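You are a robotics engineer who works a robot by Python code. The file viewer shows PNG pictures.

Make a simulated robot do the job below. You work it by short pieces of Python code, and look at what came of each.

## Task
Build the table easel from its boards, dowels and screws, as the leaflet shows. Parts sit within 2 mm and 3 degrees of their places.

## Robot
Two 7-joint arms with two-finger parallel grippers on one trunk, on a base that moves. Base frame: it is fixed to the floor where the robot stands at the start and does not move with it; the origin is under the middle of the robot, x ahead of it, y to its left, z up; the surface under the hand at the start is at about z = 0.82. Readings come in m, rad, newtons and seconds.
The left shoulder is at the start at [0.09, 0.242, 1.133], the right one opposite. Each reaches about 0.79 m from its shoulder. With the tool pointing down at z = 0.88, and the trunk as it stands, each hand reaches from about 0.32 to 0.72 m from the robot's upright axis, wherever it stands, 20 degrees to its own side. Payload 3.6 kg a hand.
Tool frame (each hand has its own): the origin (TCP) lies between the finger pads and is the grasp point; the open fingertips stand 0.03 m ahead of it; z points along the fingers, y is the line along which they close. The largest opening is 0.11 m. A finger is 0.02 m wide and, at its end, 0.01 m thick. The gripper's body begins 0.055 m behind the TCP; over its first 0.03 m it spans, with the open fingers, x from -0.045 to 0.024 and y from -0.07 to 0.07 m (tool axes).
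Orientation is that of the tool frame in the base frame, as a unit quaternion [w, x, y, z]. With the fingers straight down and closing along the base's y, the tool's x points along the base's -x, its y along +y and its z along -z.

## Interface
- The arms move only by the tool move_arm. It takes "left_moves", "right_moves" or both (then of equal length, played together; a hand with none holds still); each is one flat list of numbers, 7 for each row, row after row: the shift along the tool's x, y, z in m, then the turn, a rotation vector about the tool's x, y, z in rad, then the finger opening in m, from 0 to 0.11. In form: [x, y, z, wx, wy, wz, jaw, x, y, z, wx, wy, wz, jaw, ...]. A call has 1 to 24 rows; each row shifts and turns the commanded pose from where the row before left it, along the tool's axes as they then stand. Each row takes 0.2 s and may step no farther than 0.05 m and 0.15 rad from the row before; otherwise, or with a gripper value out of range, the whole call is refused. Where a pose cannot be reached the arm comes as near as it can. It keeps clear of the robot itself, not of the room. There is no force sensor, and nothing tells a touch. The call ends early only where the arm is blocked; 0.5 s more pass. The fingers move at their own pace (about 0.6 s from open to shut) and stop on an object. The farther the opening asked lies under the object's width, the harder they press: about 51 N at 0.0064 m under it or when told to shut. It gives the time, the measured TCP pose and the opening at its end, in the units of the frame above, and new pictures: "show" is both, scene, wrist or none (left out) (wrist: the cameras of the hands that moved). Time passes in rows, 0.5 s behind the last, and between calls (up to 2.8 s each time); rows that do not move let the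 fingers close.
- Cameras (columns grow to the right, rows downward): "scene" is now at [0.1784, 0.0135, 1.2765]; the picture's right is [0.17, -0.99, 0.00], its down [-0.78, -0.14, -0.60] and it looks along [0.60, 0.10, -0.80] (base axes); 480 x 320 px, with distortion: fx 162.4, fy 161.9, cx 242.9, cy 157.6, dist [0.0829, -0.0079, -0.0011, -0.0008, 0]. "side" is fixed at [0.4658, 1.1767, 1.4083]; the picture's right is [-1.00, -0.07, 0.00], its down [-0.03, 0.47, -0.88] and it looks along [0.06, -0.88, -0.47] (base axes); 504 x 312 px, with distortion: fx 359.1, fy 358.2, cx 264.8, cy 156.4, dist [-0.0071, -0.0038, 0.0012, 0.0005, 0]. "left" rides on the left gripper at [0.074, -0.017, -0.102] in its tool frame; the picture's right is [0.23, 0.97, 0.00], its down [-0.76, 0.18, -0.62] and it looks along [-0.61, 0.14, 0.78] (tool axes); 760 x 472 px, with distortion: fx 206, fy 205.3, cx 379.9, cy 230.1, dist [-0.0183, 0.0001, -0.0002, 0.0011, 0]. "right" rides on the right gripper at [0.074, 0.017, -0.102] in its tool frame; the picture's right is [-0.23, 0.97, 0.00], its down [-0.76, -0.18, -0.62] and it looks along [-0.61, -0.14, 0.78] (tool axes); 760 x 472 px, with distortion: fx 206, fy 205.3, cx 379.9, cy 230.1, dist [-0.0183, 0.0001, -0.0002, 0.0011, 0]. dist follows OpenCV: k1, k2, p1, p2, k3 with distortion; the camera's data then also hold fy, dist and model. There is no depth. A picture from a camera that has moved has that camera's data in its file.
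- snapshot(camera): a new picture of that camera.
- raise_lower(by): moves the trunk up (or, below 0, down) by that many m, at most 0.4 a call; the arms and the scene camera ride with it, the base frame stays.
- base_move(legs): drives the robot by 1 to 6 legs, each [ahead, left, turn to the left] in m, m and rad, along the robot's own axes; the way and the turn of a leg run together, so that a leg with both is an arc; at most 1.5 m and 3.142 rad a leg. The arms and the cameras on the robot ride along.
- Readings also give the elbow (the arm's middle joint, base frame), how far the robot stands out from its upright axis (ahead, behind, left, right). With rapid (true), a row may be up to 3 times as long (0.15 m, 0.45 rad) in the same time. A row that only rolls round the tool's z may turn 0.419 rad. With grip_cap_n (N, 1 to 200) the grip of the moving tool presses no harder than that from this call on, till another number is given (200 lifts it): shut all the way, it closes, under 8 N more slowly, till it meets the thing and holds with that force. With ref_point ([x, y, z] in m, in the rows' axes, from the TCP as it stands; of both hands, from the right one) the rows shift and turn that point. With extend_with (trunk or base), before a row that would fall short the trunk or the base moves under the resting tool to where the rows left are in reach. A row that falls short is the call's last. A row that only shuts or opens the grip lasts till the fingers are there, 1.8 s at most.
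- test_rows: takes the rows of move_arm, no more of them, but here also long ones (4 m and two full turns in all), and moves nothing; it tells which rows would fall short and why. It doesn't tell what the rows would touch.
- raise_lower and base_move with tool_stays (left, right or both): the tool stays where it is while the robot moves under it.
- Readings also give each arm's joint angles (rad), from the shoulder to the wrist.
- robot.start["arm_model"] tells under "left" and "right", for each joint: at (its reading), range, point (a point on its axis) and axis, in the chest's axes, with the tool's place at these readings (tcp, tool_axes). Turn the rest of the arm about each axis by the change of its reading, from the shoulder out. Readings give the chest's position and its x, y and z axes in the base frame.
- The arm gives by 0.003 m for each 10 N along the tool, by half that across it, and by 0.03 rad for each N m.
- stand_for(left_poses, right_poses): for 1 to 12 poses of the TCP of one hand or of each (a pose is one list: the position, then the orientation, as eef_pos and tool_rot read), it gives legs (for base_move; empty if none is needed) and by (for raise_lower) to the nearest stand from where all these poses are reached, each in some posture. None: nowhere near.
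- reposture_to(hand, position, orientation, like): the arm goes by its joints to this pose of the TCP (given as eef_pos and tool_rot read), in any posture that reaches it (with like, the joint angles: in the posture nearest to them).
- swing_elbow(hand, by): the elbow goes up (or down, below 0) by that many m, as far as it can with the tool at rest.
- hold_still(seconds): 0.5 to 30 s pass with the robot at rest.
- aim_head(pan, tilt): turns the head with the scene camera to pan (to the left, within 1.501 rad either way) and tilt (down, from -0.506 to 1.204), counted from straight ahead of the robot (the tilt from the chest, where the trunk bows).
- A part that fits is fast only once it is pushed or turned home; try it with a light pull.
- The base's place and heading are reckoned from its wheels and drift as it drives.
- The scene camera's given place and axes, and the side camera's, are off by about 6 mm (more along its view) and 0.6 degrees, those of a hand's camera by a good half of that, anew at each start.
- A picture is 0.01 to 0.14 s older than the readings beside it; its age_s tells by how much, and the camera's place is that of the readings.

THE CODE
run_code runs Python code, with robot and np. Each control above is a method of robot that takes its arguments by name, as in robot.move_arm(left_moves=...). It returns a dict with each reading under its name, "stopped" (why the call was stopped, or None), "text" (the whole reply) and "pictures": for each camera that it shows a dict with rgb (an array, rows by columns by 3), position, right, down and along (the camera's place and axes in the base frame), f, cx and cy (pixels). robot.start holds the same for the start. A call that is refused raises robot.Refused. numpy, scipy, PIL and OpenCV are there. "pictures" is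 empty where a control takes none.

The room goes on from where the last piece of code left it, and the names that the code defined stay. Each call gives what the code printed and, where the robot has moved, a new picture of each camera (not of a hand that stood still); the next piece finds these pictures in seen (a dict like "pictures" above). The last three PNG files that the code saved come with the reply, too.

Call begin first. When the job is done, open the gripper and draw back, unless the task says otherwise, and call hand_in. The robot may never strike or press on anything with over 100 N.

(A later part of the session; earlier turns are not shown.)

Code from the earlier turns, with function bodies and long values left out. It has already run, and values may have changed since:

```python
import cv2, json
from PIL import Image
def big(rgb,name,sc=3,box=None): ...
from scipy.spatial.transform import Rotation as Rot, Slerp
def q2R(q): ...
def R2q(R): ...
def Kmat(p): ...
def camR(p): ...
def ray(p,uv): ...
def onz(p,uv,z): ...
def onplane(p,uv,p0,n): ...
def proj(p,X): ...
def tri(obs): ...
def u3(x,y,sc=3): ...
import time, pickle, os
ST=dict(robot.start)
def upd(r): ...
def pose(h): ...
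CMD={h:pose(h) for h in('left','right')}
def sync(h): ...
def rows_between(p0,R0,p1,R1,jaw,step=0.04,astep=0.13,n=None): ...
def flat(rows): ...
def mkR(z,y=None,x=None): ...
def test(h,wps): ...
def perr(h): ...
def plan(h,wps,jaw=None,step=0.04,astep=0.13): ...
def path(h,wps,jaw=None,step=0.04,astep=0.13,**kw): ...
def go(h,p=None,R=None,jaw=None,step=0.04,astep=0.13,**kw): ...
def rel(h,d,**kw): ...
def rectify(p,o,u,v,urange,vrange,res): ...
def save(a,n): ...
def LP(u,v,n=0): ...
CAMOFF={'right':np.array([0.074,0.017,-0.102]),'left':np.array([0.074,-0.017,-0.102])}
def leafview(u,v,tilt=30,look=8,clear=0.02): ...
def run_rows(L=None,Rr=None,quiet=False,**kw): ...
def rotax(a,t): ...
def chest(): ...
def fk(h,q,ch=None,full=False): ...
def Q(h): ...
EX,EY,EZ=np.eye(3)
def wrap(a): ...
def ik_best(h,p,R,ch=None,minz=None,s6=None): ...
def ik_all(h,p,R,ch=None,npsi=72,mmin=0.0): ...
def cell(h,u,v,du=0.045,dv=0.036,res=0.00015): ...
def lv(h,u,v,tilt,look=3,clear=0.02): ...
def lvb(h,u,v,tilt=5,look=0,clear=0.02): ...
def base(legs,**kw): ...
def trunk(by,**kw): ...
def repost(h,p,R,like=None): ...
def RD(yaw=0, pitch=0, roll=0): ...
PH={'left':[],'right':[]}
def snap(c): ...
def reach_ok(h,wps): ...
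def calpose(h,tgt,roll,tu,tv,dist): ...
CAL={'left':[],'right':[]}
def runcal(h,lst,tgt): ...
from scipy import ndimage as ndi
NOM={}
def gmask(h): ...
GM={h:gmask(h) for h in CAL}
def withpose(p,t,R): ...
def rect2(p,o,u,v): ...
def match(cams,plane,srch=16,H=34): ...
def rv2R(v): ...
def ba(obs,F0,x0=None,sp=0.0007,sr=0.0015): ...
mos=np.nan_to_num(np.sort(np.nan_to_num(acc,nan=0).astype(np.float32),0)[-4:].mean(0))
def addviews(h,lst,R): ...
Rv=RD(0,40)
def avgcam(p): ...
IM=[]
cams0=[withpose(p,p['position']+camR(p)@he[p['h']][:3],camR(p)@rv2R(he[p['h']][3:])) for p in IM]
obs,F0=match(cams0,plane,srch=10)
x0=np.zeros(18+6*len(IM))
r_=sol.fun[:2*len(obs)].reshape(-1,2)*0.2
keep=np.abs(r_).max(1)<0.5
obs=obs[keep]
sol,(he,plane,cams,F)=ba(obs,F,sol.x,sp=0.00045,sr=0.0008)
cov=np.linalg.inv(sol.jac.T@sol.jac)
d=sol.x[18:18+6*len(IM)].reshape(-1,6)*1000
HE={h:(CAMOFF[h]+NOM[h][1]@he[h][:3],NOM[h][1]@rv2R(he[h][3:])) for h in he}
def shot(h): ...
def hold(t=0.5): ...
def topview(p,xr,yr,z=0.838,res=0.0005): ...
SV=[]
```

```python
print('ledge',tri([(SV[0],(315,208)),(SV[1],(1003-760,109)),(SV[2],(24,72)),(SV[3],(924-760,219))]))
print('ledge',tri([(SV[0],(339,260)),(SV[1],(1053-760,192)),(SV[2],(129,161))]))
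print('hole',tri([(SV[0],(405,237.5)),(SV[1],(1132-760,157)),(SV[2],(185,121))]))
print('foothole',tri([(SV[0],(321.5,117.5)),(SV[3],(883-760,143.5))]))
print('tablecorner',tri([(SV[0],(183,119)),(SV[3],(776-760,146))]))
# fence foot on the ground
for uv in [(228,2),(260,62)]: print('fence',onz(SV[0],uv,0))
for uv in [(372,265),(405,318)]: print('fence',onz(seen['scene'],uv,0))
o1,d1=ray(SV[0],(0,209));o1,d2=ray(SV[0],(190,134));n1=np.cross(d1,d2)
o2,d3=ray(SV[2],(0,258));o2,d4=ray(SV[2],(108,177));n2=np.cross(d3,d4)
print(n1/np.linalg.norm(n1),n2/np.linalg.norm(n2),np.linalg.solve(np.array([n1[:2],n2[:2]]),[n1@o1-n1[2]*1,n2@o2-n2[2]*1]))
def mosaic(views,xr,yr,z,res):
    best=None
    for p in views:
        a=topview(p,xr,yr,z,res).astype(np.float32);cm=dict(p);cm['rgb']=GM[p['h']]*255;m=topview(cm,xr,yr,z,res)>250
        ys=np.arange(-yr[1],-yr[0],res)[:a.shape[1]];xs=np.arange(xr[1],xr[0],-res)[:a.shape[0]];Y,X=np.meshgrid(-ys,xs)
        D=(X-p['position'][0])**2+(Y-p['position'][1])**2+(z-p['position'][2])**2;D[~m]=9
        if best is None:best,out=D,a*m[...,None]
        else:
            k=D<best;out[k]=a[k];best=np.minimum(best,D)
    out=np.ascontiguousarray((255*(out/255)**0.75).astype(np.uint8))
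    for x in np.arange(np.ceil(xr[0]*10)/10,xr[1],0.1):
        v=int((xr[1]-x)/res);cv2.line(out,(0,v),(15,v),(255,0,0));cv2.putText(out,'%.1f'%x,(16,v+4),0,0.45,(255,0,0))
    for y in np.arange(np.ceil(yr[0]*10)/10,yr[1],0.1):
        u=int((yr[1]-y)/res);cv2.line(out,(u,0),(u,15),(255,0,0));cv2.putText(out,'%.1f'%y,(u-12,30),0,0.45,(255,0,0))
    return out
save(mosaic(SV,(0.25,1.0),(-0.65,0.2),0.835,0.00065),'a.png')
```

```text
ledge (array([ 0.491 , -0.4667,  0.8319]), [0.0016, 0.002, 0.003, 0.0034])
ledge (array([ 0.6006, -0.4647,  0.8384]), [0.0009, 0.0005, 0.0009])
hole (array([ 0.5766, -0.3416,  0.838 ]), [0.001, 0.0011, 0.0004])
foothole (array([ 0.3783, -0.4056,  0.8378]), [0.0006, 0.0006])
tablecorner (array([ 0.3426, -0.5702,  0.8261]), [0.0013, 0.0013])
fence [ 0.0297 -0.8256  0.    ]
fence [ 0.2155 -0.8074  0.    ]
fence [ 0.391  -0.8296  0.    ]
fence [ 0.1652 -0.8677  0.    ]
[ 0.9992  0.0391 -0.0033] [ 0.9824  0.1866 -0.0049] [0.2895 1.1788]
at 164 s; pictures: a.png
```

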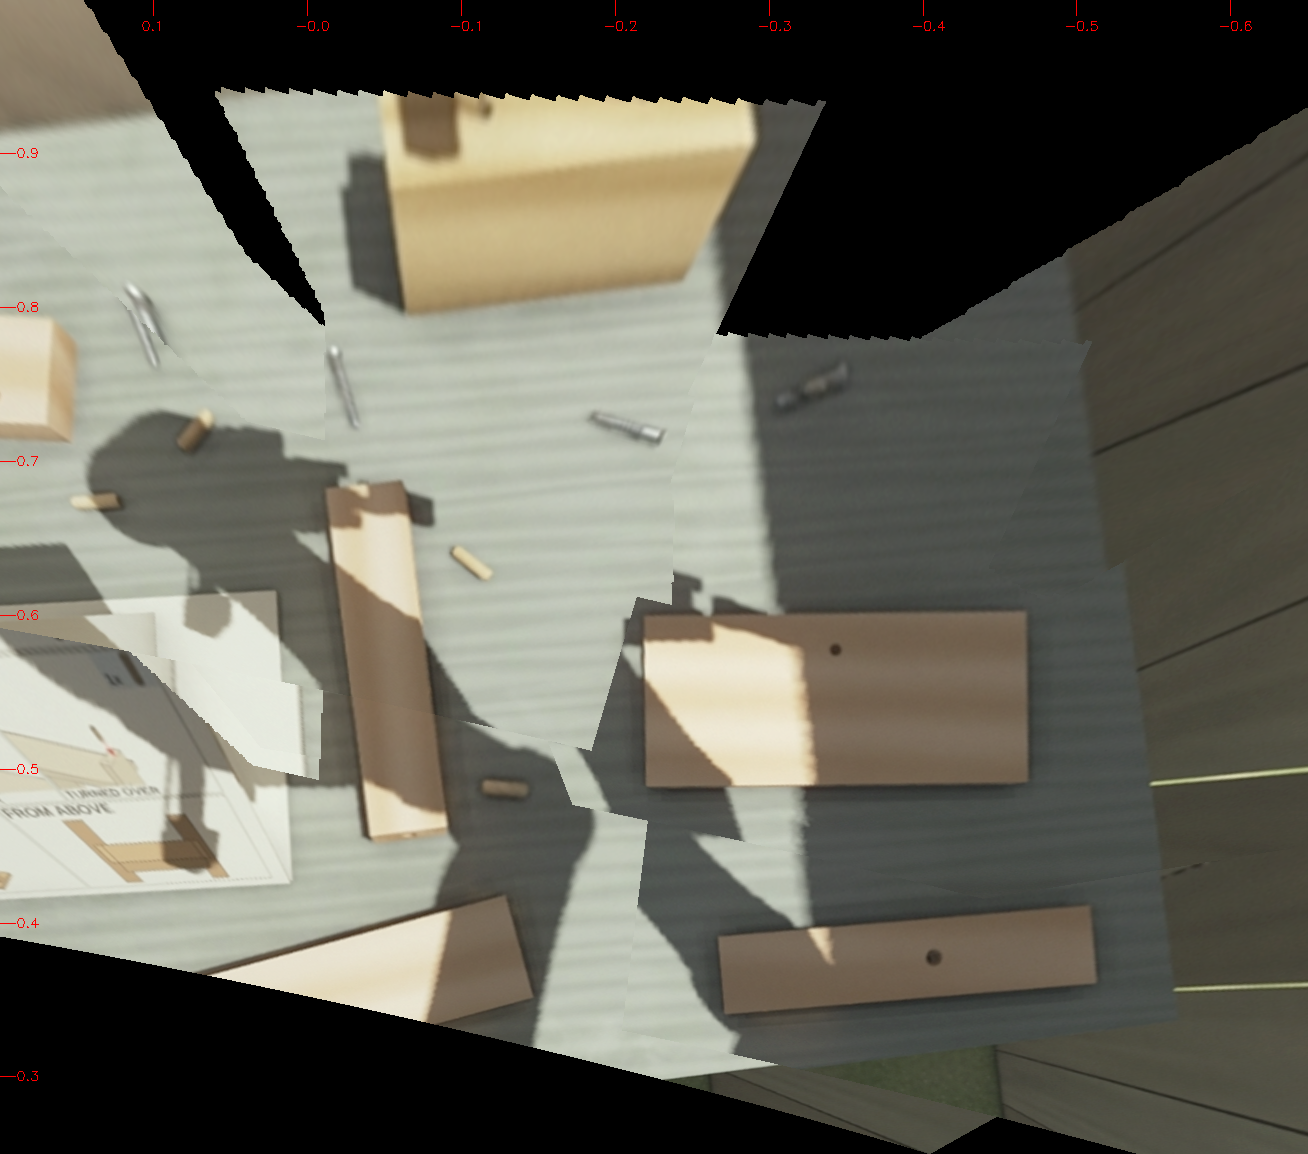

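```python
def T4(t,R=None):
    M=np.eye(4);M[:3,3]=t
    if R is not None:M[:3,:3]=R
    return M
def Tp(T,X): return np.asarray(X,float)@T[:3,:3].T+T[:3,3]
def Rz(d): return rotax(EZ,np.radians(d))
def Rx(d): return rotax(EX,np.radians(d))
def Ry(d): return rotax(EY,np.radians(d))
def inv(T): return np.linalg.inv(T)
def perp(n):
    a=np.cross(n,EX if abs(n[0])<0.8 else EY);a/=np.linalg.norm(a);return a,np.cross(n,a)
# primitives: ('box',T,dims) ('hole',c,n,r) ('cyl',a,b,r)
def xform(prims,T):
    o=[]
    for m in prims:
        if m[0]=='box':o.append(('box',T@m[1],m[2]))
        elif m[0]=='hole':o.append(('hole',Tp(T,m[1]),T[:3,:3]@m[2],m[3]))
        else:o.append(('cyl',Tp(T,m[1]),Tp(T,m[2]),*m[3:]))
    return o
def samples(prims,cpos,counts=None,ds=0.005):
    X=[];Tn=[];N1=[];N2=[];ID=[];cn=[];k=0
    for im,m in enumerate(prims):
        if m[0]=='box':
            T,d=m[1],np.array(m[2]);R=T[:3,:3]
            for a in range(3):
                b,c=(a+1)%3,(a+2)%3
                n=counts[k] if counts else max(3,int(d[a]/ds));k+=1;cn.append(n)
                t=((np.arange(n)+0.5)/n-0.5)*(d[a]-0.002)
                for sb in(-1,1):
                    for sc in(-1,1):
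                        X.append(T[:3,3]+np.outer(t,R[:,a])+R[:,b]*sb*d[b]/2+R[:,c]*sc*d[c]/2);Tn.append(np.tile(R[:,a],(n,1)));N1.append(np.tile(R[:,b]*sb,(n,1)));N2.append(np.tile(R[:,c]*sc,(n,1)));ID.append(np.tile([im,0],(n,1)))
        elif m[0]=='hole':
            c,n,r=m[1:4];a,b=perp(np.round(n,1)/np.linalg.norm(np.round(n,1)) if False else n);th=np.arange(20)*np.pi/10
            X.append(c+r*(np.outer(np.cos(th),a)+np.outer(np.sin(th),b)));Tn.append(np.outer(-np.sin(th),a)+np.outer(np.cos(th),b));N1.append(np.tile(n,(20,1)));N2.append(np.tile(n,(20,1)));ID.append(np.tile([im,1],(20,1)))
        else:
            a,b,r=m[1:4];u=(b-a)/np.linalg.norm(b-a);v=cpos-(a+b)/2;v=v-u*(v@u);v/=np.linalg.norm(v);w=np.cross(u,v);t=(np.arange(12)+1)/13
            for sg in(-1,1):
                X.append(a+np.outer(t,b-a)+sg*r*w);Tn.append(np.tile(u,(12,1)));N1.append(np.tile(v,(12,1)));N2.append(np.tile(v,(12,1)));ID.append(np.tile([im,2],(12,1)))
            re=r*0.9
            for e,sg in((a,-1),(b,1)):
                s2=-1 if (cpos-e)@u*sg>0 else 1
                th=np.linspace(-0.9,0.9,7);X.append(e+re*(s2*np.outer(np.cos(th),v)+np.outer(np.sin(th),w)));Tn.append(-s2*np.outer(np.sin(th),v)+np.outer(np.cos(th),w));N1.append(np.tile(v,(7,1)));N2.append(np.tile(v,(7,1)));ID.append(np.tile([im,3],(7,1)))
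    return [np.vstack(a) for a in(X,Tn,N1,N2,ID)]+[cn]
def hit(o,X,boxes,shr=0.0003):
    occ=np.zeros(len(X),bool)
    for m in boxes:
        if m[0]!='box':continue
        Ti=inv(m[1]);a=Tp(Ti,o);d=Tp(Ti,X)-a;h=np.array(m[2])/2-shr;d=np.where(np.abs(d)<1e-9,1e-9,d)
        t1=(-h-a)/d;t2=(h-a)/d;tn=np.minimum(t1,t2).max(1);tf=np.maximum(t1,t2).min(1)
        occ|=(tn<tf)&(tf>0)&(tn<1)
    return occ
def gripboxes(t,R,w,pad=0.0012,cam=False):
    T=T4(t,R);B=[]
    for sg in(-1,1):
        B.append(('box',T@T4([0,sg*(w/2+0.0055),0.012]),(0.02+2*pad,0.011+2*pad,0.036+2*pad)))
        B.append(('box',T@T4([0,sg*(w/2+0.010),-0.03]),(0.024+2*pad,0.020+2*pad,0.056)))
    B.append(('box',T@T4([-0.0105,0,-0.125]),(0.072,0.16,0.145)))
    if cam:
        B.append(('box',T@T4([0.055,0,-0.12]),(0.08,0.08,0.07)));B.append(('box',T@T4([0,0,-0.2]),(0.11,0.11,0.14)))
    return B
def shot(h):
    p=dict(snap(h));p['h']=h;p['base']=list(ST['robot x, y, heading']);occ=[]
    if h in CAMOFF:
        p['tcp']=pose(h);p['q']=Q(h);p['w']=ST[h+'_width']
        t,R=avgcam(p);p=withpose(p,t+R@HE[h][0],R@HE[h][1]);p['T']=(t,R);p['cmd']=CMD[h];occ=gripboxes(t,R,p['w'])
    for o in CAMOFF:
        if o!=h: occ+=gripboxes(*pose(o),ST[o+'_width'],0.002,True)
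    p['occ']=occ;return p
for p in SV:p['occ']=gripboxes(*p['T'],p['w'])
def visible(p,prims,S,extra=()):
    X,Tn,N1,N2,ID,_=S;o=p['position'];v=o-X;v/=np.linalg.norm(v,axis=1)[:,None]
    f1=(v*N1).sum(1);f2=(v*N2).sum(1);ok=np.maximum(f1,f2)>0.08
    ok&=~((ID[:,1]==1)&(f1<0.2))
    ok&=~hit(o,X,list(prims)+list(extra));ok&=~hit(o,X,p.get('occ',[]),0)
    for m in prims:
        if m[0]=='box':
            L=np.abs(Tp(inv(m[1]),X+0.0008*(N1-0.3*N2)));L2=np.abs(Tp(inv(m[1]),X+0.0008*(N2-0.3*N1)));hh=np.array(m[2])/2
            ok&=~((ID[:,1]==0)&(((L<hh).all(1))|((L2<hh).all(1))))
    uv=proj(p,X);H,W=p['rgb'].shape[:2];ok&=(uv[:,0]>3)&(uv[:,0]<W-4)&(uv[:,1]>3)&(uv[:,1]<H-4)
    return ok,uv
def edgefind(p,uv,nr,k,thr=5):
    if 'f32' not in p: p['f32']=np.asarray(p['rgb']).astype(np.float32)
    ts=np.arange(-k-1.5,k+1.51,0.25);tg=np.stack([-nr[:,1],nr[:,0]],1);prof=0
    for o in(-0.7,0,0.7):
        P_=(uv+o*tg)[:,None,:]+ts[None,:,None]*nr[:,None,:]
        prof=prof+cv2.remap(p['f32'],P_[...,0].astype(np.float32),P_[...,1].astype(np.float32),cv2.INTER_CUBIC)/3
    g=ndi.gaussian_filter1d(prof,1.6,axis=1,order=1)*4;g=np.sqrt((g**2).mean(2)+2*((g[...,0]-g[...,2])**2)/3)
    pk=(g[:,1:-1]>=g[:,:-2])&(g[:,1:-1]>g[:,2:])&(np.abs(ts[1:-1])<=k)[None]
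    sc=np.where(pk&(g[:,1:-1]>thr),np.sqrt(g[:,1:-1])*np.exp(-0.5*(ts[1:-1]/(0.8*k))**2),0);i=sc.argmax(1)+1;r=np.arange(len(uv))
    a,b,c=g[r,i-1],g[r,i],g[r,i+1];off=ts[i]+0.25*0.5*(a-c)/np.minimum(a-2*b+c,-1e-6)
    return off,np.where(sc.max(1)>0,b,0)
def fit(views,model,x0,sig,ks=(6,4,2.5,1.5,1.2),extra=(),wt=(1,2,1.5,1),thr=4,verbose=True,only=None):
    # model(x,iview)->prims ; sig: prior sigma per parameter
    x=np.array(x0,float);x00=x.copy();sig=np.array(sig,float)
    for k in ks:
        D=[]
        for iv,p in enumerate(views):
            pr=model(x,iv);S=samples(pr,p['position']);ok,uv=visible(p,pr,S,extra)
            if only is not None: ok&=only(S,iv)
            if ok.sum()<2: D.append(None);continue
            uv=uv[ok];tg=np.atleast_2d(proj(p,S[0][ok]+1e-4*S[1][ok]))-uv;tg/=np.linalg.norm(tg,axis=1)[:,None]+1e-12;nr=np.stack([-tg[:,1],tg[:,0]],1)
            off,st=edgefind(p,uv,nr,k,thr);g=st>0;idx=np.where(ok)[0][g]
            D.append((idx,(uv+off[:,None]*nr)[g],nr[g],np.clip(st[g]/15,0.3,1)*np.array(wt)[S[4][idx,1]],S[5],ok.sum()) if g.sum()>1 else None)
        def f(z):
            xx=x00+z*sig;r=[z*0.5]
            for iv,(p,d) in enumerate(zip(views,D)):
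                if d is None:continue
                X=samples(model(xx,iv),p['position'],d[4])[0][d[0]]
                r.append(((proj(p,X)-d[1])*d[2]).sum(1)*d[3])
            return np.concatenate(r)
        z=(x-x00)/sig;n=len(z)
        for it in range(3):
            r=f(z);J=np.stack([(f(z+1e-3*e)-r)/1e-3 for e in np.eye(n)],1)
            dz=np.zeros(n)
            for _ in range(6):
                rr=r+J@dz;w=1/(1+(rr/(0.25*k))**2);w[:n]=1;A=J.T@(J*w[:,None]);dz=-np.linalg.solve(A,J.T@(w*r))
            z=z+dz
            if np.abs(J@dz).max()<0.05:break
        x=x00+z*sig
    r=f(z)[n:];sd=np.sqrt(np.diag(np.linalg.inv(A)))*0.5*sig
    if verbose: print(' fit: pts',[d and (len(d[0]),int(d[5])) for d in D],'med px %.2f'%np.median(np.abs(r)) if len(r) else '')
    fit.sd=sd;fit.D=D
    return x
def overlay(p,prims,sc=3,box=None,extra=(),pad=15,gamma=0.8,col=(0,255,0),maxw=900):
    S=samples(prims,p['position'],ds=0.004);ok,uv=visible(p,prims,S,extra);uv=uv[ok];H,W=p['rgb'].shape[:2]
    if box is None:
        if len(uv)==0: return np.zeros((50,50,3),np.uint8)
        box=(max(0,int(uv[:,0].min()-pad)),max(0,int(uv[:,1].min()-pad)),min(W,int(uv[:,0].max()+pad)),min(H,int(uv[:,1].max()+pad)))
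    sc=min(sc,maxw/(box[2]-box[0]),maxw/(box[3]-box[1]))
    im=np.asarray(p['rgb'])[box[1]:box[3],box[0]:box[2]];im=(255*(im/255.)**gamma).astype(np.uint8)
    im=cv2.resize(im,None,fx=sc,fy=sc,interpolation=cv2.INTER_CUBIC)
    for u in uv: cv2.circle(im,(int(round(((u[0]-box[0]+.5)*sc-.5)*16)),int(round(((u[1]-box[1]+.5)*sc-.5)*16))),14,col,-1,cv2.LINE_AA,4)
    return im
def tile(ims,name,W=1800):
    rows=[[]];w=0
    for im in ims:
        if w+im.shape[1]>W and rows[-1]: rows.append([]);w=0
        rows[-1].append(im);w+=im.shape[1]+4
    Wt=max(sum(i.shape[1]+4 for i in r) for r in rows);out=np.zeros((sum(max(i.shape[0] for i in r)+4 for r in rows),Wt,3),np.uint8);y=0
    for r in rows:
        x=0
        for i in r: out[y:y+i.shape[0],x:x+i.shape[1]]=i;x+=i.shape[1]+4
        y+=max(i.shape[0] for i in r)+4
    save(out,name)
def fitflat(views,c,yaw,dims,holes=(),ztop=0.838):
    nv=len(views)
    def model(x,iv):
        T=T4([x[0],x[1],x[2]-x[6]/2],Rz(x[3]));pr=[('box',T,x[4:7])];j=7
        for hh in holes:
            if hh[0]=='top':pr.append(('hole',Tp(T,[x[j],x[j+1],x[6]/2]),EZ,x[j+2]))
            else: pr.append(('hole',Tp(T,[hh[0]*x[4]/2,x[j],x[j+1]]),T[:3,0]*hh[0],x[j+2]))
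            j+=3
        if iv is None: return pr
        return xform(pr,T4(x[j+3*iv:j+3*iv+3]))
    x0=[c[0],c[1],ztop,yaw,*dims];sg=[.01,.01,.005,5,.01,.01,.003]
    for hh in holes:x0+=list(hh[1:]);sg+=[.005,.005,.002]
    x=fit(views,model,x0+[0]*3*nv,sg+[0.00025]*3*nv)
    print('  c',x[:3],'yaw %.2f'%x[3],'dims',x[4:7]*1000,'holes',(x[7:7+3*len(holes)].reshape(-1,3)*1000).round(1).tolist())
    return x,[overlay(p,model(x,i)) for i,p in enumerate(views)]
t0=time.time()
x,im1=fitflat(SV,[0.545,-0.342],-89.3,[0.245,0.11,0.018],[('top',0,0.032,0.004)])
x,im2=fitflat([SV[0],SV[3]],[0.377,-0.39],-85.3,[0.24,0.05,0.018],[('top',0.016,0,0.005)])
x,im3=fitflat(SV,[0.572,-0.052],7,[0.225,0.05,0.018])
print(time.time()-t0);tile(im1+im2+im3,'a.png')
```

```text
fit: pts [(155, 157), (137, 140), (146, 146), (180, 185)] med px 0.09
  c [ 0.5445 -0.3424  0.8374] yaw -89.35 dims [245.3689 109.6703   0.139 ] holes [[0.0, 32.0, 4.0]]
 fit: pts [(136, 136), (152, 152)] med px 0.08
  c [ 0.3767 -0.3891  0.8372] yaw -85.18 dims [240.6132  50.3725  16.7846] holes [[17.2, -0.0, 5.0]]
 fit: pts [(110, 112), (127, 127), (65, 67), (99, 99)] med px 0.08
  c [ 0.5716 -0.0513  0.8375] yaw 7.20 dims [227.8568  50.3491  16.1671] holes []
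2.971843719482422
at 164 s; pictures: none, as the robot has not moved
```

```python
print(Image.open('a.png').size,os.path.getsize('a.png'))
def tile(ims,name,W=1500):
    rows=[[]];w=0
    for im in ims:
        if w+im.shape[1]>W and rows[-1]: rows.append([]);w=0
        rows[-1].append(im);w+=im.shape[1]+4
    Wt=max(sum(i.shape[1]+4 for i in r) for r in rows);out=np.zeros((sum(max(i.shape[0] for i in r)+4 for r in rows),Wt,3),np.uint8);y=0
    for r in rows:
        x=0
        for i in r: out[y:y+i.shape[0],x:x+i.shape[1]]=i;x+=i.shape[1]+4
        y+=max(i.shape[0] for i in r)+4
    f=min(1,1500/max(out.shape[:2]))
    if f<1: out=cv2.resize(out,None,fx=f,fy=f,interpolation=cv2.INTER_AREA)
    save(out,name)
def fitflat(views,c,yaw,dims,holes=(),ztop=0.8375,ks=(4,2.5,1.5,1.2),sT=0.0002):
    nv=len(views)
    def model(x,iv):
        T=T4([x[0],x[1],x[2]-x[6]/2],Rz(x[3]));pr=[('box',T,x[4:7])];j=7
        for hh in holes:
            if hh[0]=='top':pr.append(('hole',Tp(T,[x[j],x[j+1],x[6]/2]),EZ,x[j+2]))
            else: pr.append(('hole',Tp(T,[hh[0]*x[4]/2,x[j],x[j+1]]),T[:3,0]*hh[0],x[j+2]))
            j+=3
        if iv is None: return pr
        return xform(pr,T4(x[j+3*iv:j+3*iv+3]))
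    x0=[c[0],c[1],ztop,yaw,*dims];sg=[.01,.01,.002,5,.005,.005,1e-6]
    for hh in holes:x0+=list(hh[1:]);sg+=[.003,.003,.001]
    x=fit(views,model,x0+[0]*3*nv,sg+[0.00025]*3*nv,ks=ks);sg[6]=sT
    x=fit(views,model,x,sg+[0.00025]*3*nv,ks=(1.5,1.2),verbose=False)
    print('  c',x[:3],'yaw %.2f'%x[3],'dims',x[4:7]*1000,'holes',(x[7:7+3*len(holes)].reshape(-1,3)*1000).round(1).tolist())
    return x,[overlay(p,model(x,i),maxw=740) for i,p in enumerate(views)]
x,im1=fitflat(SV,[0.5445,-0.3424],-89.3,[0.245,0.11,0.017],[('top',0,0.032,0.004)])
x,im3=fitflat(SV,[0.5716,-0.0513],7.2,[0.228,0.05,0.017])
tile(im1,'a.png');tile(im3,'b.png')
```

```text
(1701, 2155) 1806367
 fit: pts [(176, 178), (157, 160), (166, 166), (181, 185)] med px 0.09
  c [ 0.5445 -0.3423  0.8375] yaw -89.35 dims [245.2992 109.6249  16.9434] holes [[0.1, 31.6, 3.5]]
 fit: pts [(111, 113), (127, 127), (66, 67), (99, 99)] med px 0.12
  c [ 0.5717 -0.0512  0.8375] yaw 7.22 dims [227.8214  50.2988  16.5085] holes []
at 164 s; pictures: a.png, b.png
```

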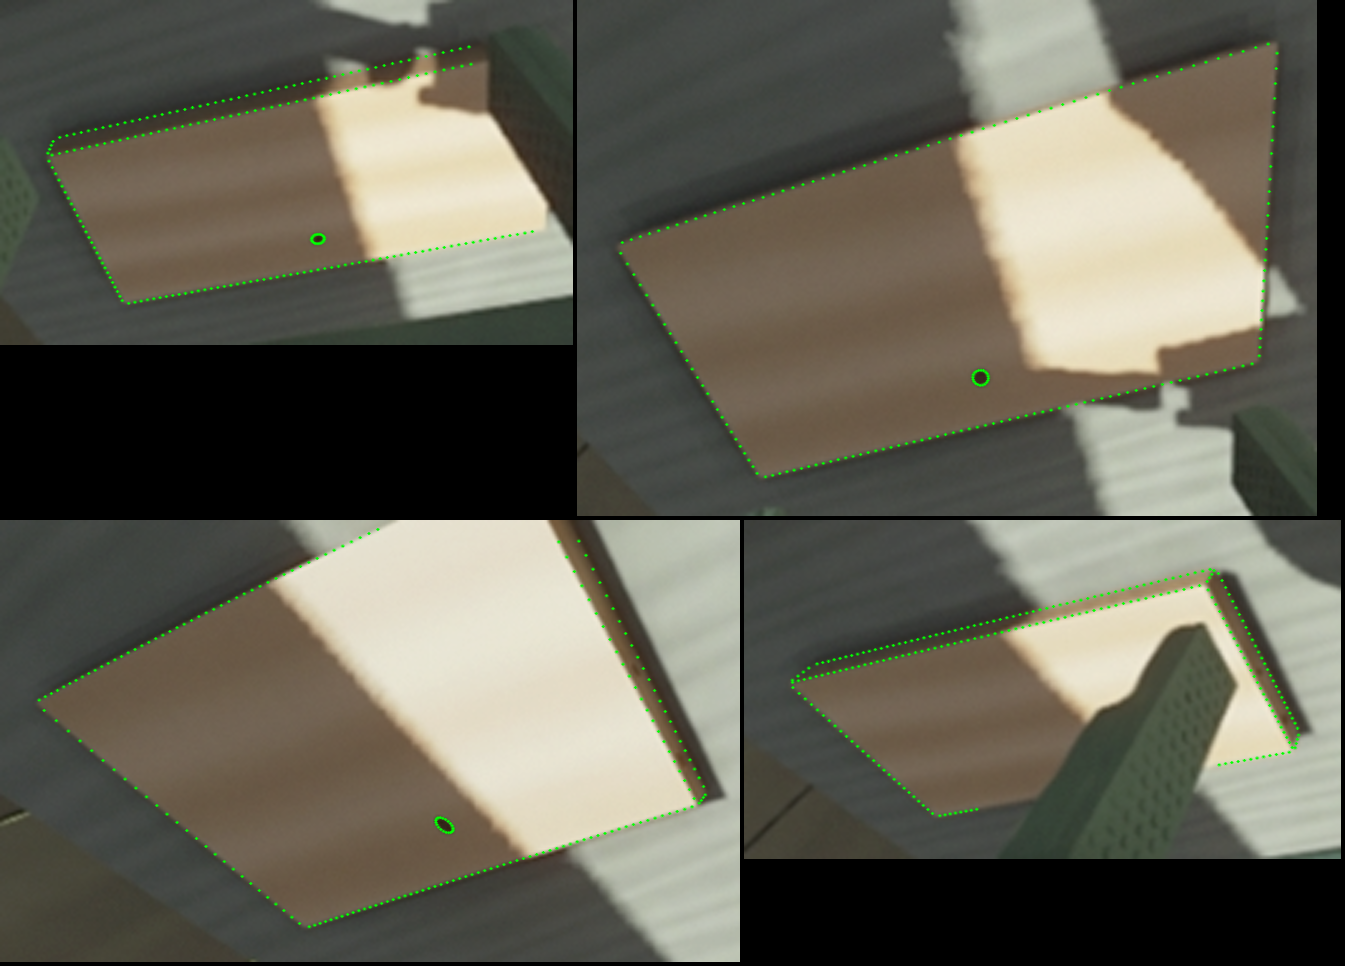

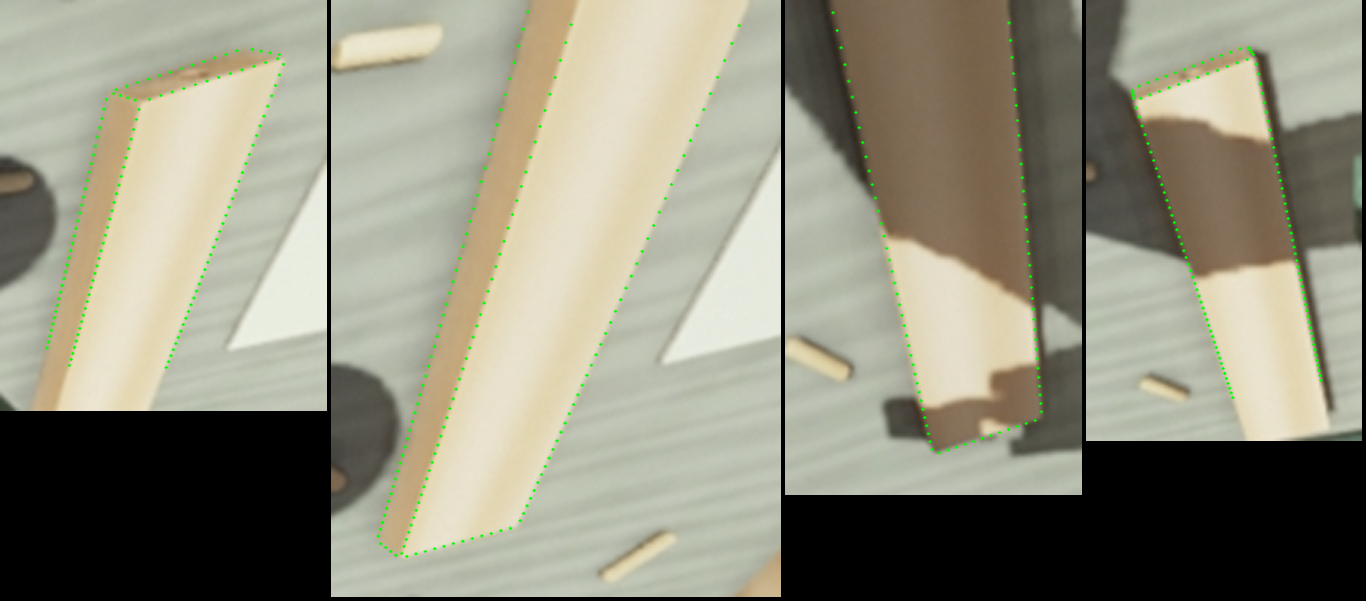

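```python
def aimpose(h,tgt,R,dist,off=0.05):
    d=R@np.array([-off,0,1.]);d/=np.linalg.norm(d);return np.array(tgt)-d*dist-R@HE[h][0]
def zoom(p,X,half=40,sc=6,gamma=0.8):
    u=proj(p,X);M=np.array([[sc,0,sc*(half-u[0])],[0,sc,sc*(half-u[1])]])
    im=cv2.warpAffine(np.asarray(p['rgb']),M,(int(2*half*sc),int(2*half*sc)),flags=cv2.INTER_CUBIC);return (255*(im/255.)**gamma).astype(np.uint8)
def vview(p,X,half=0.04,n=480,up=EZ,gamma=0.8):
    # virtual pinhole view centred on X
    X=np.array(X,float);d=X-p['position'];d/=np.linalg.norm(d);r=np.cross(d,up)
    if np.linalg.norm(r)<0.2:r=np.cross(d,EX)
    r/=np.linalg.norm(r);u=np.cross(r,d)
    if np.isscalar(half):half=(half,half)
    im=rectify(p,X,r,u,(-half[0],half[0]),(-half[1],half[1]),2*max(half)/n);return (255*(im/255.)**gamma).astype(np.uint8)
V=[]
R=RD(0,35);wps=[([0.55,-0.2,1.0],RD(0,20)),(aimpose('right',[0.72,-0.21,0.825],R,0.17),R)]
print(wps[1][0],reach_ok('right',wps))
path('right',wps);hold();V.append(shot('right'))
R=RD(0,70);p=aimpose('right',[0.83,-0.16,0.93],R,0.2);print(p,reach_ok('right',[(p,R)]))
go('right',p,R);hold();V.append(shot('right'))
tile([vview(V[0],[0.72,-0.21,0.825],0.04,600),vview(V[1],[0.84,-0.16,0.93],0.13,850)],'a.png')
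```

```text
[ 0.7299 -0.2262  0.92  ] (True, 'every row is in reach')
right at [ 0.7309 -0.2267  0.9197] w 0.11 err mm [ 1.  -0.5 -0.3] deg [-0.25  0.09  0.04]
[ 0.755  -0.1762  1.0223] (False, 'right hand would fall short: row 2 (row 2: joint 3, 5 at its end (1 is at the shoulder); short by 0.006 m and 0.035 rad; another posture of the arm reaches the last pose; with extend_with the robot looks for a place from which the rows are in reach)')
NOTE {'right hand out of reach, approached as far as the arm can': 'row 5 (row 5: joint 5 at its end (1 is at the shoulder); short by 0.009 m and 0.052 rad)'}
STOPPED: None
right err [-4.2159  0.2644 -6.6226] [ 0.2254  2.6835 -0.1221]
right at [ 0.7508 -0.1759  1.0157] w 0.11 err mm [0. 0. 0.] deg [0. 0. 0.]
at 170 s; pictures: scene, right, side, a.png
```

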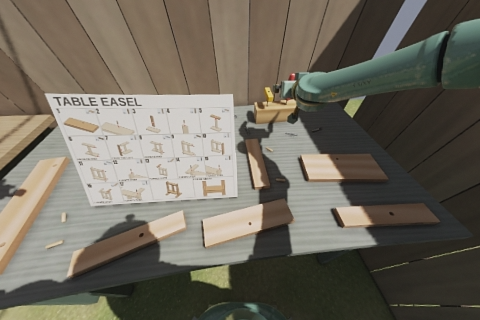

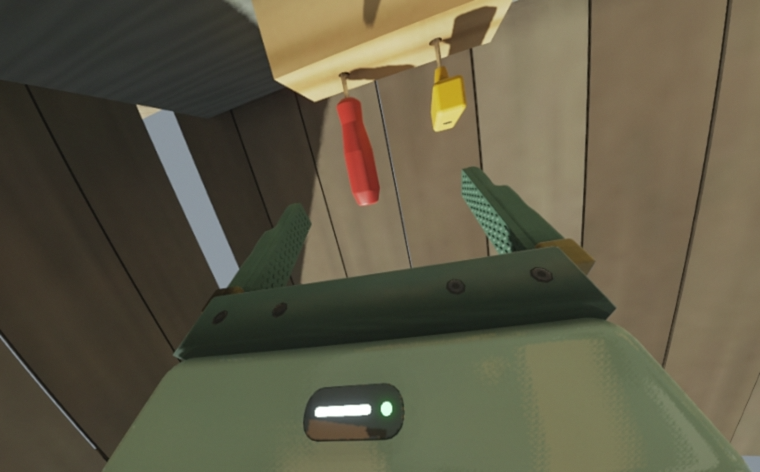

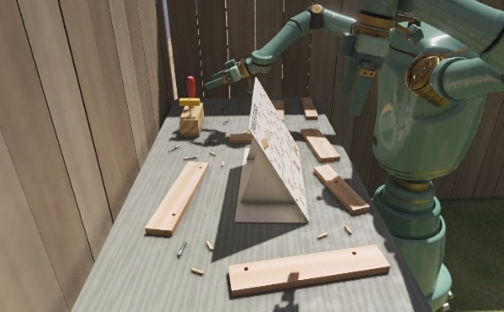

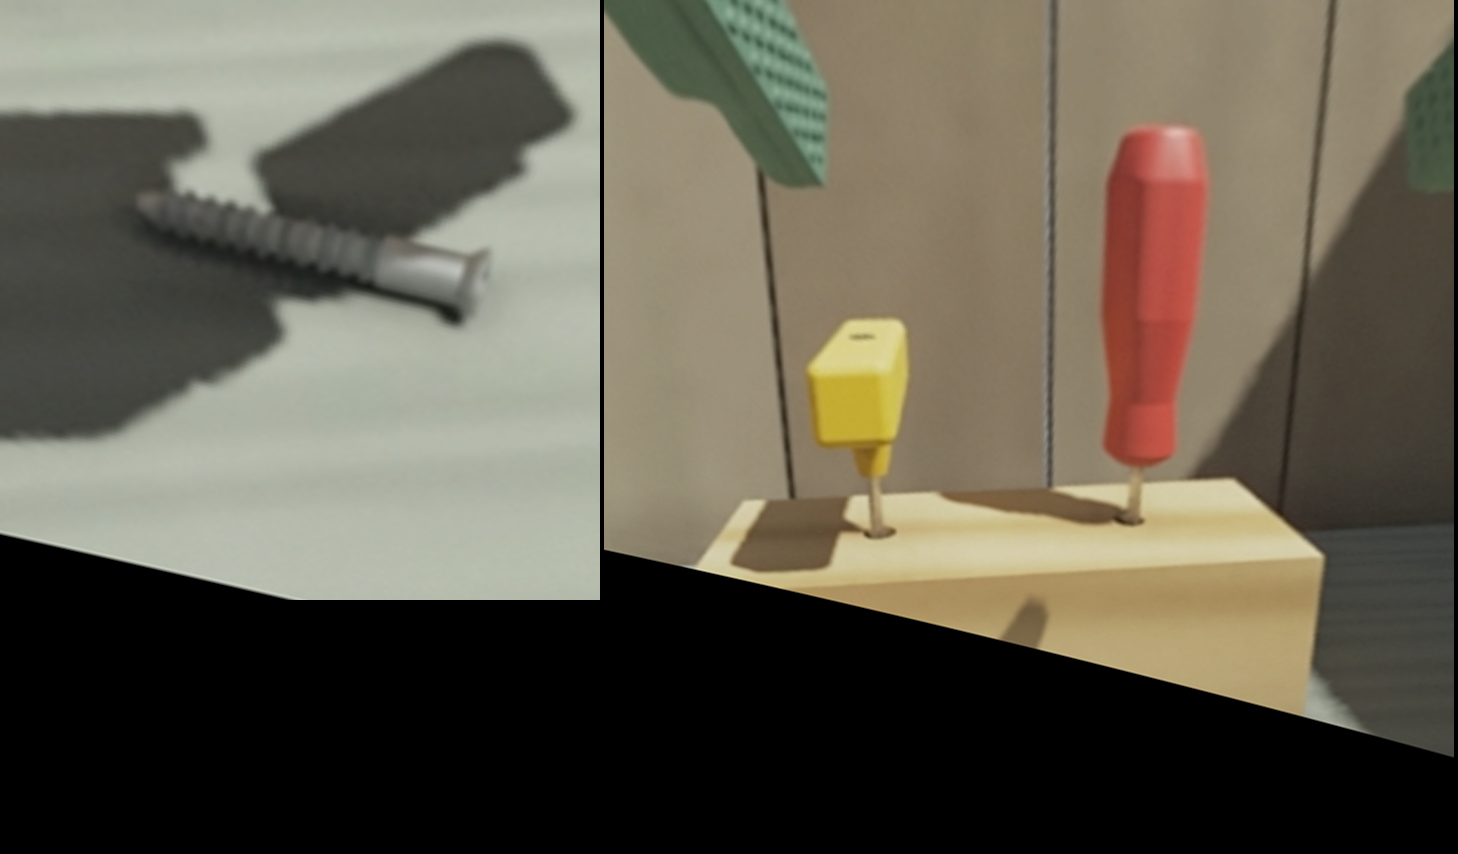

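```python
class Halt(Exception): pass
def path(h,wps,jaw=None,step=0.04,astep=0.13,check=True,**kw):
    rows=plan(h,wps,jaw,step,astep)
    if check and 'extend_with' not in kw:
        rr=rows if len(rows)<=24 else plan(h,[w[:2] for w in wps],jaw,0.12,0.35)
        if len(rr)>24: rr=plan(h,[w[:2] for w in wps],jaw,0.4,1.0)
        t=robot.test_rows(**{h+'_moves':flat(rr)})['text']
        if not t.startswith('every'): raise Halt(t)
    r=run_rows(L=rows,**kw) if h=='left' else run_rows(Rr=rows,**kw)
    if r['bad'] and check: raise Halt('move ended early')
    return r
path('right',[([0.6,-0.2,1.05],RD(0,30)),([0.5,-0.3,1.0],RD(0,10))])
# rail's right end, seen from the right
R=RD(90,35);p=aimpose('right',[0.385,-0.14,0.83],R,0.17);print(p)
go('right',p,R);hold();V.append(shot('right'))
R=RD(60,10);p=aimpose('right',[0.35,-0.03,0.83],R,0.24,0.3);print(p)
go('right',p,R);hold();V.append(shot('right'))
x,im=fitflat([V[2],V[3],SV[0],SV[3]],[0.352,-0.018],-75,[0.245,0.07,0.017],ks=(12,8,4,2.5,1.5))
tile(im+[vview(V[2],[0.385,-0.14,0.83],0.05,600)],'a.png')
```

```text
right at [ 0.5059 -0.3038  0.9985] w 0.11 err mm [ 5.9 -3.8 -1.5] deg [-0.25  0.02  0.21]
[ 0.4012 -0.1301  0.925 ]
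Traceback (most recent call last):
  File "code29", line 16, in <module>
    go('right',p,R);hold();V.append(shot('right'))
    ~~^^^^^^^^^^^^^
  File "code4", line 39, in go
    def go(h,p=None,R=None,jaw=None,step=0.04,astep=0.13,**kw): return path(h,[(p,R)],jaw,step,astep,**kw)
                                                                       ~~~~^^^^^^^^^^^^^^^^^^^^^^^^^^^^^^^
  File "code29", line 9, in path
    if not t.startswith('every'): raise Halt(t)
                                  ^^^^^^^^^^^^^
Halt: right hand would fall short: row 6, 7, 8, 9, 10, 11, 12, 13 (row 6: joint 3, 7 at its end (1 is at the shoulder); short by 0.013 m and 0.105 rad; another posture of the arm reaches the last pose; with extend_with the robot looks for a place from which the rows are in reach)
at 173 s; pictures: scene, right, side
```

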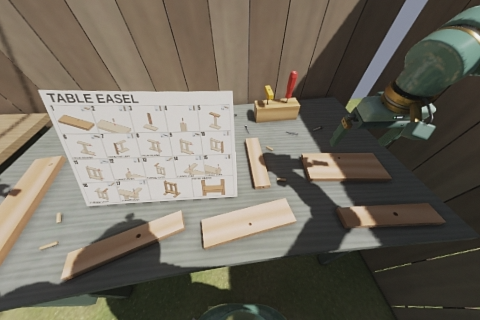

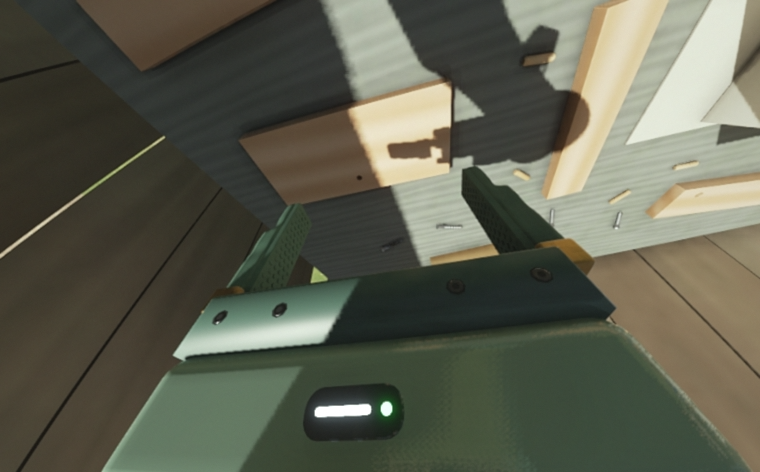

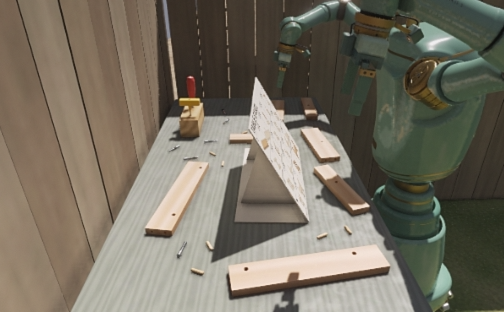

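```python
sync('right');print(Q('right'))
def branches(h,p,R,ch=None,zs=(0.95,1.05,1.15,1.22)):
    o=ik_all(h,p,R,ch,npsi=120);sg=1 if h=='left' else -1
    for s6 in(1,-1):
        oo=[x for x in o if x[1][5]*s6>0]
        if not oo: print('  s6',s6,'none');continue
        oo.sort(key=lambda x:-x[0]);shown=[]
        for x in oo:
            if all(abs(wrap(x[3]-y[3]))>0.5 or np.abs(x[1][:3]-y[1][:3]).max()>1.5 for y in shown): shown.append(x)
        for x in shown[:4]: print('  s6',s6,'mg %.2f'%x[0],x[1].round(2),'elb',x[2].round(2))
for p in ([0.45,-0.2,0.86],[0.45,-0.2,1.12]):
    for yaw in (0,90,180,-90):
        print(p,yaw);branches('right',p,RD(yaw))
```

```text
[ 2.454  0.956 -2.285  1.934 -1.805  1.436 -2.719]
[0.45, -0.2, 0.86] 0
  s6 1 mg 0.50 [ 1.91  0.77 -2.04  2.01 -2.04  1.42 -2.32] elb [ 0.33 -0.44  1.16]
  s6 1 mg 0.31 [ 1.31  0.81 -1.29  2.01 -2.55  2.02 -2.67] elb [ 0.31 -0.45  1.04]
  s6 1 mg 0.10 [-1.04  2.47  0.86  2.01 -1.86  1.19 -2.24] elb [ 0.34 -0.42  1.2 ]
  s6 1 mg 0.03 [ 0.85  0.57 -0.68  2.01  2.81  2.83  2.8 ] elb [ 0.27 -0.4   0.93]
  s6 -1 mg 0.50 [ 1.91  0.77 -2.04  2.01  1.92 -1.42  1.63] elb [ 0.33 -0.44  1.16]
  s6 -1 mg 0.50 [ 1.31  0.81 -1.29  2.01  1.93 -2.02  1.81] elb [ 0.31 -0.45  1.04]
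  s6 -1 mg 0.10 [-1.04  2.47  0.86  2.01  1.94 -1.19  1.55] elb [ 0.34 -0.42  1.2 ]
  s6 -1 mg 0.03 [ 0.85  0.57 -0.68  2.01  2.21 -2.83  2.2 ] elb [ 0.27 -0.4   0.93]
[0.45, -0.2, 0.86] 90
  s6 1 mg 0.50 [ 1.91  0.77 -2.04  2.01 -2.04  1.42  2.39] elb [ 0.33 -0.44  1.16]
  s6 1 mg 0.31 [ 1.31  0.81 -1.29  2.01 -2.55  2.02  2.04] elb [ 0.31 -0.45  1.04]
  s6 1 mg 0.10 [-1.04  2.47  0.86  2.01 -1.86  1.19  2.47] elb [ 0.34 -0.42  1.2 ]
  s6 1 mg 0.03 [ 0.85  0.57 -0.68  2.01  2.81  2.83  1.23] elb [ 0.27 -0.4   0.93]
  s6 -1 mg 0.50 [ 1.91  0.77 -2.04  2.01  1.92 -1.42  0.06] elb [ 0.33 -0.44  1.16]
  s6 -1 mg 0.50 [ 1.31  0.81 -1.29  2.01  1.93 -2.02  0.24] elb [ 0.31 -0.45  1.04]
  s6 -1 mg 0.10 [-1.04  2.47  0.86  2.01  1.94 -1.19 -0.02] elb [ 0.34 -0.42  1.2 ]
  s6 -1 mg 0.03 [ 0.85  0.57 -0.68  2.01  2.21 -2.83  0.63] elb [ 0.27 -0.4   0.93]
[0.45, -0.2, 0.86] 180
  s6 1 mg 0.50 [ 1.91  0.77 -2.04  2.01 -2.04  1.42  0.82] elb [ 0.33 -0.44  1.16]
  s6 1 mg 0.31 [ 1.31  0.81 -1.29  2.01 -2.55  2.02  0.47] elb [ 0.31 -0.45  1.04]
  s6 1 mg 0.10 [-1.04  2.47  0.86  2.01 -1.86  1.19  0.9 ] elb [ 0.34 -0.42  1.2 ]
  s6 1 mg 0.03 [ 0.85  0.57 -0.68  2.01  2.81  2.83 -0.34] elb [ 0.27 -0.4   0.93]
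  s6 -1 mg 0.50 [ 1.91  0.77 -2.04  2.01  1.92 -1.42 -1.51] elb [ 0.33 -0.44  1.16]
  s6 -1 mg 0.50 [ 1.31  0.81 -1.29  2.01  1.93 -2.02 -1.33] elb [ 0.31 -0.45  1.04]
  s6 -1 mg 0.10 [-1.04  2.47  0.86  2.01  1.94 -1.19 -1.59] elb [ 0.34 -0.42  1.2 ]
  s6 -1 mg 0.03 [ 0.85  0.57 -0.68  2.01  2.21 -2.83 -0.94] elb [ 0.27 -0.4   0.93]
[0.45, -0.2, 0.86] -90
  s6 1 mg 0.50 [ 1.91  0.77 -2.04  2.01 -2.04  1.42 -0.75] elb [ 0.33 -0.44  1.16]
  s6 1 mg 0.31 [ 1.31  0.81 -1.29  2.01 -2.55  2.02 -1.1 ] elb [ 0.31 -0.45  1.04]
  s6 1 mg 0.10 [-1.04  2.47  0.86  2.01 -1.86  1.19 -0.67] elb [ 0.34 -0.42  1.2 ]
  s6 1 mg 0.03 [ 0.85  0.57 -0.68  2.01  2.81  2.83 -1.91] elb [ 0.27 -0.4   0.93]
  s6 -1 mg 0.30 [ 0.96  0.66 -0.84  2.01  2.05 -2.52 -2.7 ] elb [ 0.28 -0.42  0.96]
  s6 -1 mg 0.04 [ 1.49  0.83 -1.52  2.01  1.92 -1.83 -2.96] elb [ 0.31 -0.45  1.07]
[0.45, -0.2, 1.12] 0
  s6 1 mg 0.28 [ 2.57  0.72 -2.02  1.88 -1.57  1.85 -2.73] elb [ 0.27 -0.43  1.31]
  s6 1 mg 0.20 [-0.9   2.36  1.55  1.88 -1.92  2.19 -2.78] elb [ 0.31 -0.44  1.24]
  s6 1 mg 0.08 [ 2.02  0.76 -1.31  1.88 -2.22  2.48 -2.92] elb [ 0.33 -0.44  1.2 ]
  s6 1 mg 0.06 [-0.4   2.51  0.88  1.88 -1.36  1.66 -2.75] elb [ 0.25 -0.41  1.34]
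  s6 -1 mg 0.13 [ 2.47  0.75 -1.88  1.88  2.74 -1.96  1.69] elb [ 0.29 -0.44  1.29]
  s6 -1 mg 0.13 [-0.68  2.39  1.26  1.88  2.74 -1.96  1.69] elb [ 0.29 -0.44  1.29]
[0.45, -0.2, 1.12] 90
  s6 1 mg 0.64 [ 2.3   0.78 -1.67  1.88 -1.86  2.13  1.95] elb [ 0.3  -0.44  1.25]
  s6 1 mg 0.20 [-0.9   2.36  1.55  1.88 -1.92  2.19  1.93] elb [ 0.31 -0.44  1.24]
  s6 1 mg 0.19 [ 2.78  0.61 -2.32  1.88 -1.31  1.62  1.95] elb [ 0.25 -0.4   1.35]
  s6 1 mg 0.06 [-0.4   2.51  0.88  1.88 -1.36  1.66  1.97] elb [ 0.25 -0.41  1.34]
  s6 -1 mg 0.13 [ 2.47  0.75 -1.88  1.88  2.74 -1.96  0.12] elb [ 0.29 -0.44  1.29]
  s6 -1 mg 0.13 [-0.68  2.39  1.26  1.88  2.74 -1.96  0.12] elb [ 0.29 -0.44  1.29]
[0.45, -0.2, 1.12] 180
  s6 1 mg 0.64 [ 2.3   0.78 -1.67  1.88 -1.86  2.13  0.38] elb [ 0.3  -0.44  1.25]
  s6 1 mg 0.20 [-0.9   2.36  1.55  1.88 -1.92  2.19  0.36] elb [ 0.31 -0.44  1.24]
  s6 1 mg 0.19 [ 2.78  0.61 -2.32  1.88 -1.31  1.62  0.38] elb [ 0.25 -0.4   1.35]
  s6 1 mg 0.06 [-0.4   2.51  0.88  1.88 -1.36  1.66  0.4 ] elb [ 0.25 -0.41  1.34]
  s6 -1 mg 0.13 [ 2.47  0.75 -1.88  1.88  2.74 -1.96 -1.45] elb [ 0.29 -0.44  1.29]
  s6 -1 mg 0.13 [-0.68  2.39  1.26  1.88  2.74 -1.96 -1.45] elb [ 0.29 -0.44  1.29]
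[0.45, -0.2, 1.12] -90
  s6 1 mg 0.64 [ 2.3   0.78 -1.67  1.88 -1.86  2.13 -1.19] elb [ 0.3  -0.44  1.25]
  s6 1 mg 0.20 [-0.9   2.36  1.55  1.88 -1.92  2.19 -1.21] elb [ 0.31 -0.44  1.24]
  s6 1 mg 0.19 [ 2.78  0.61 -2.32  1.88 -1.31  1.62 -1.19] elb [ 0.25 -0.4   1.35]
  s6 1 mg 0.06 [-0.4   2.51  0.88  1.88 -1.36  1.66 -1.18] elb [ 0.25 -0.41  1.34]
  s6 -1 mg 0.11 [ 2.3   0.78 -1.67  1.88  2.75 -2.13 -2.87] elb [ 0.3  -0.44  1.25]
  s6 -1 mg 0.11 [-0.84  2.36  1.47  1.88  2.75 -2.13 -2.87] elb [ 0.3  -0.44  1.25]
  s6 -1 mg 0.06 [ 2.78  0.61 -2.32  1.88  2.8  -1.62  2.92] elb [ 0.25 -0.4   1.35]
  s6 -1 mg 0.03 [-0.36  2.53  0.83  1.88  2.8  -1.62  2.92] elb [ 0.25 -0.4   1.35]
at 173 s; pictures: none, as the robot has not moved
```

```python
def wp_long(h,p,R,k,n=6):
    p0,R0=CMD[h];rv=Rot.from_matrix(R0.T@R).as_rotvec()
    return [(p0+(np.array(p)-p0)*t,R0@rv2R(rv*t)@rotax(EZ,2*np.pi*k*t)) for t in np.arange(1,n+1)/n]
def goto(h,p,R,jaw=None,**kw):
    p=np.array(p,float);msgs=[]
    rv=Rot.from_matrix(CMD[h][1].T@R).as_rotvec()
    for k in (0,-1 if rv[2]>0 else 1):
        wps=[(p,R)] if k==0 else wp_long(h,p,R,k,12)
        ok,t=reach_ok(h,wps)
        if ok:
            r=path(h,wps,jaw,check=False,**kw)
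            if r['bad']: raise Halt('ended early')
            return r
        msgs.append(t)
    raise Halt(msgs)
goto('right',[0.42,-0.2,1.0],RD(90,10))
R=RD(90,35);p=aimpose('right',[0.385,-0.14,0.83],R,0.17)
goto('right',p,R);hold();V.append(shot('right'))
R=RD(80,10);p=aimpose('right',[0.35,-0.03,0.83],R,0.24,0.3);print(p)
goto('right',p,R);hold();V.append(shot('right'))
x,im=fitflat([V[2],V[3],SV[0],SV[3]],[0.352,-0.018],-75,[0.245,0.07,0.017],ks=(12,8,4,2.5,1.5))
tile(im+[vview(V[2],[0.385,-0.14,0.83],0.05,600)],'a.png')
```

```text
right at [ 0.4159 -0.1962  1.0012] w 0.11 err mm [-4.1  3.8  1.2] deg [ 0.23 -0.15 -0.18]
right at [ 0.3966 -0.1282  0.9272] w 0.11 err mm [-4.6  1.9  2.2] deg [ 0.31 -0.13 -0.38]
[ 0.3623 -0.0533  0.9605]
right at [ 0.3605 -0.0529  0.9621] w 0.11 err mm [-1.8  0.4  1.6] deg [ 0.2   0.17 -0.49]
 fit: pts [(129, 129), (127, 139), (70, 71), (65, 65)] med px 0.09
  c [ 0.3532 -0.0193  0.8383] yaw -74.83 dims [243.85    68.2528  17.3628] holes []
at 187 s; pictures: scene, right, side, a.png
```

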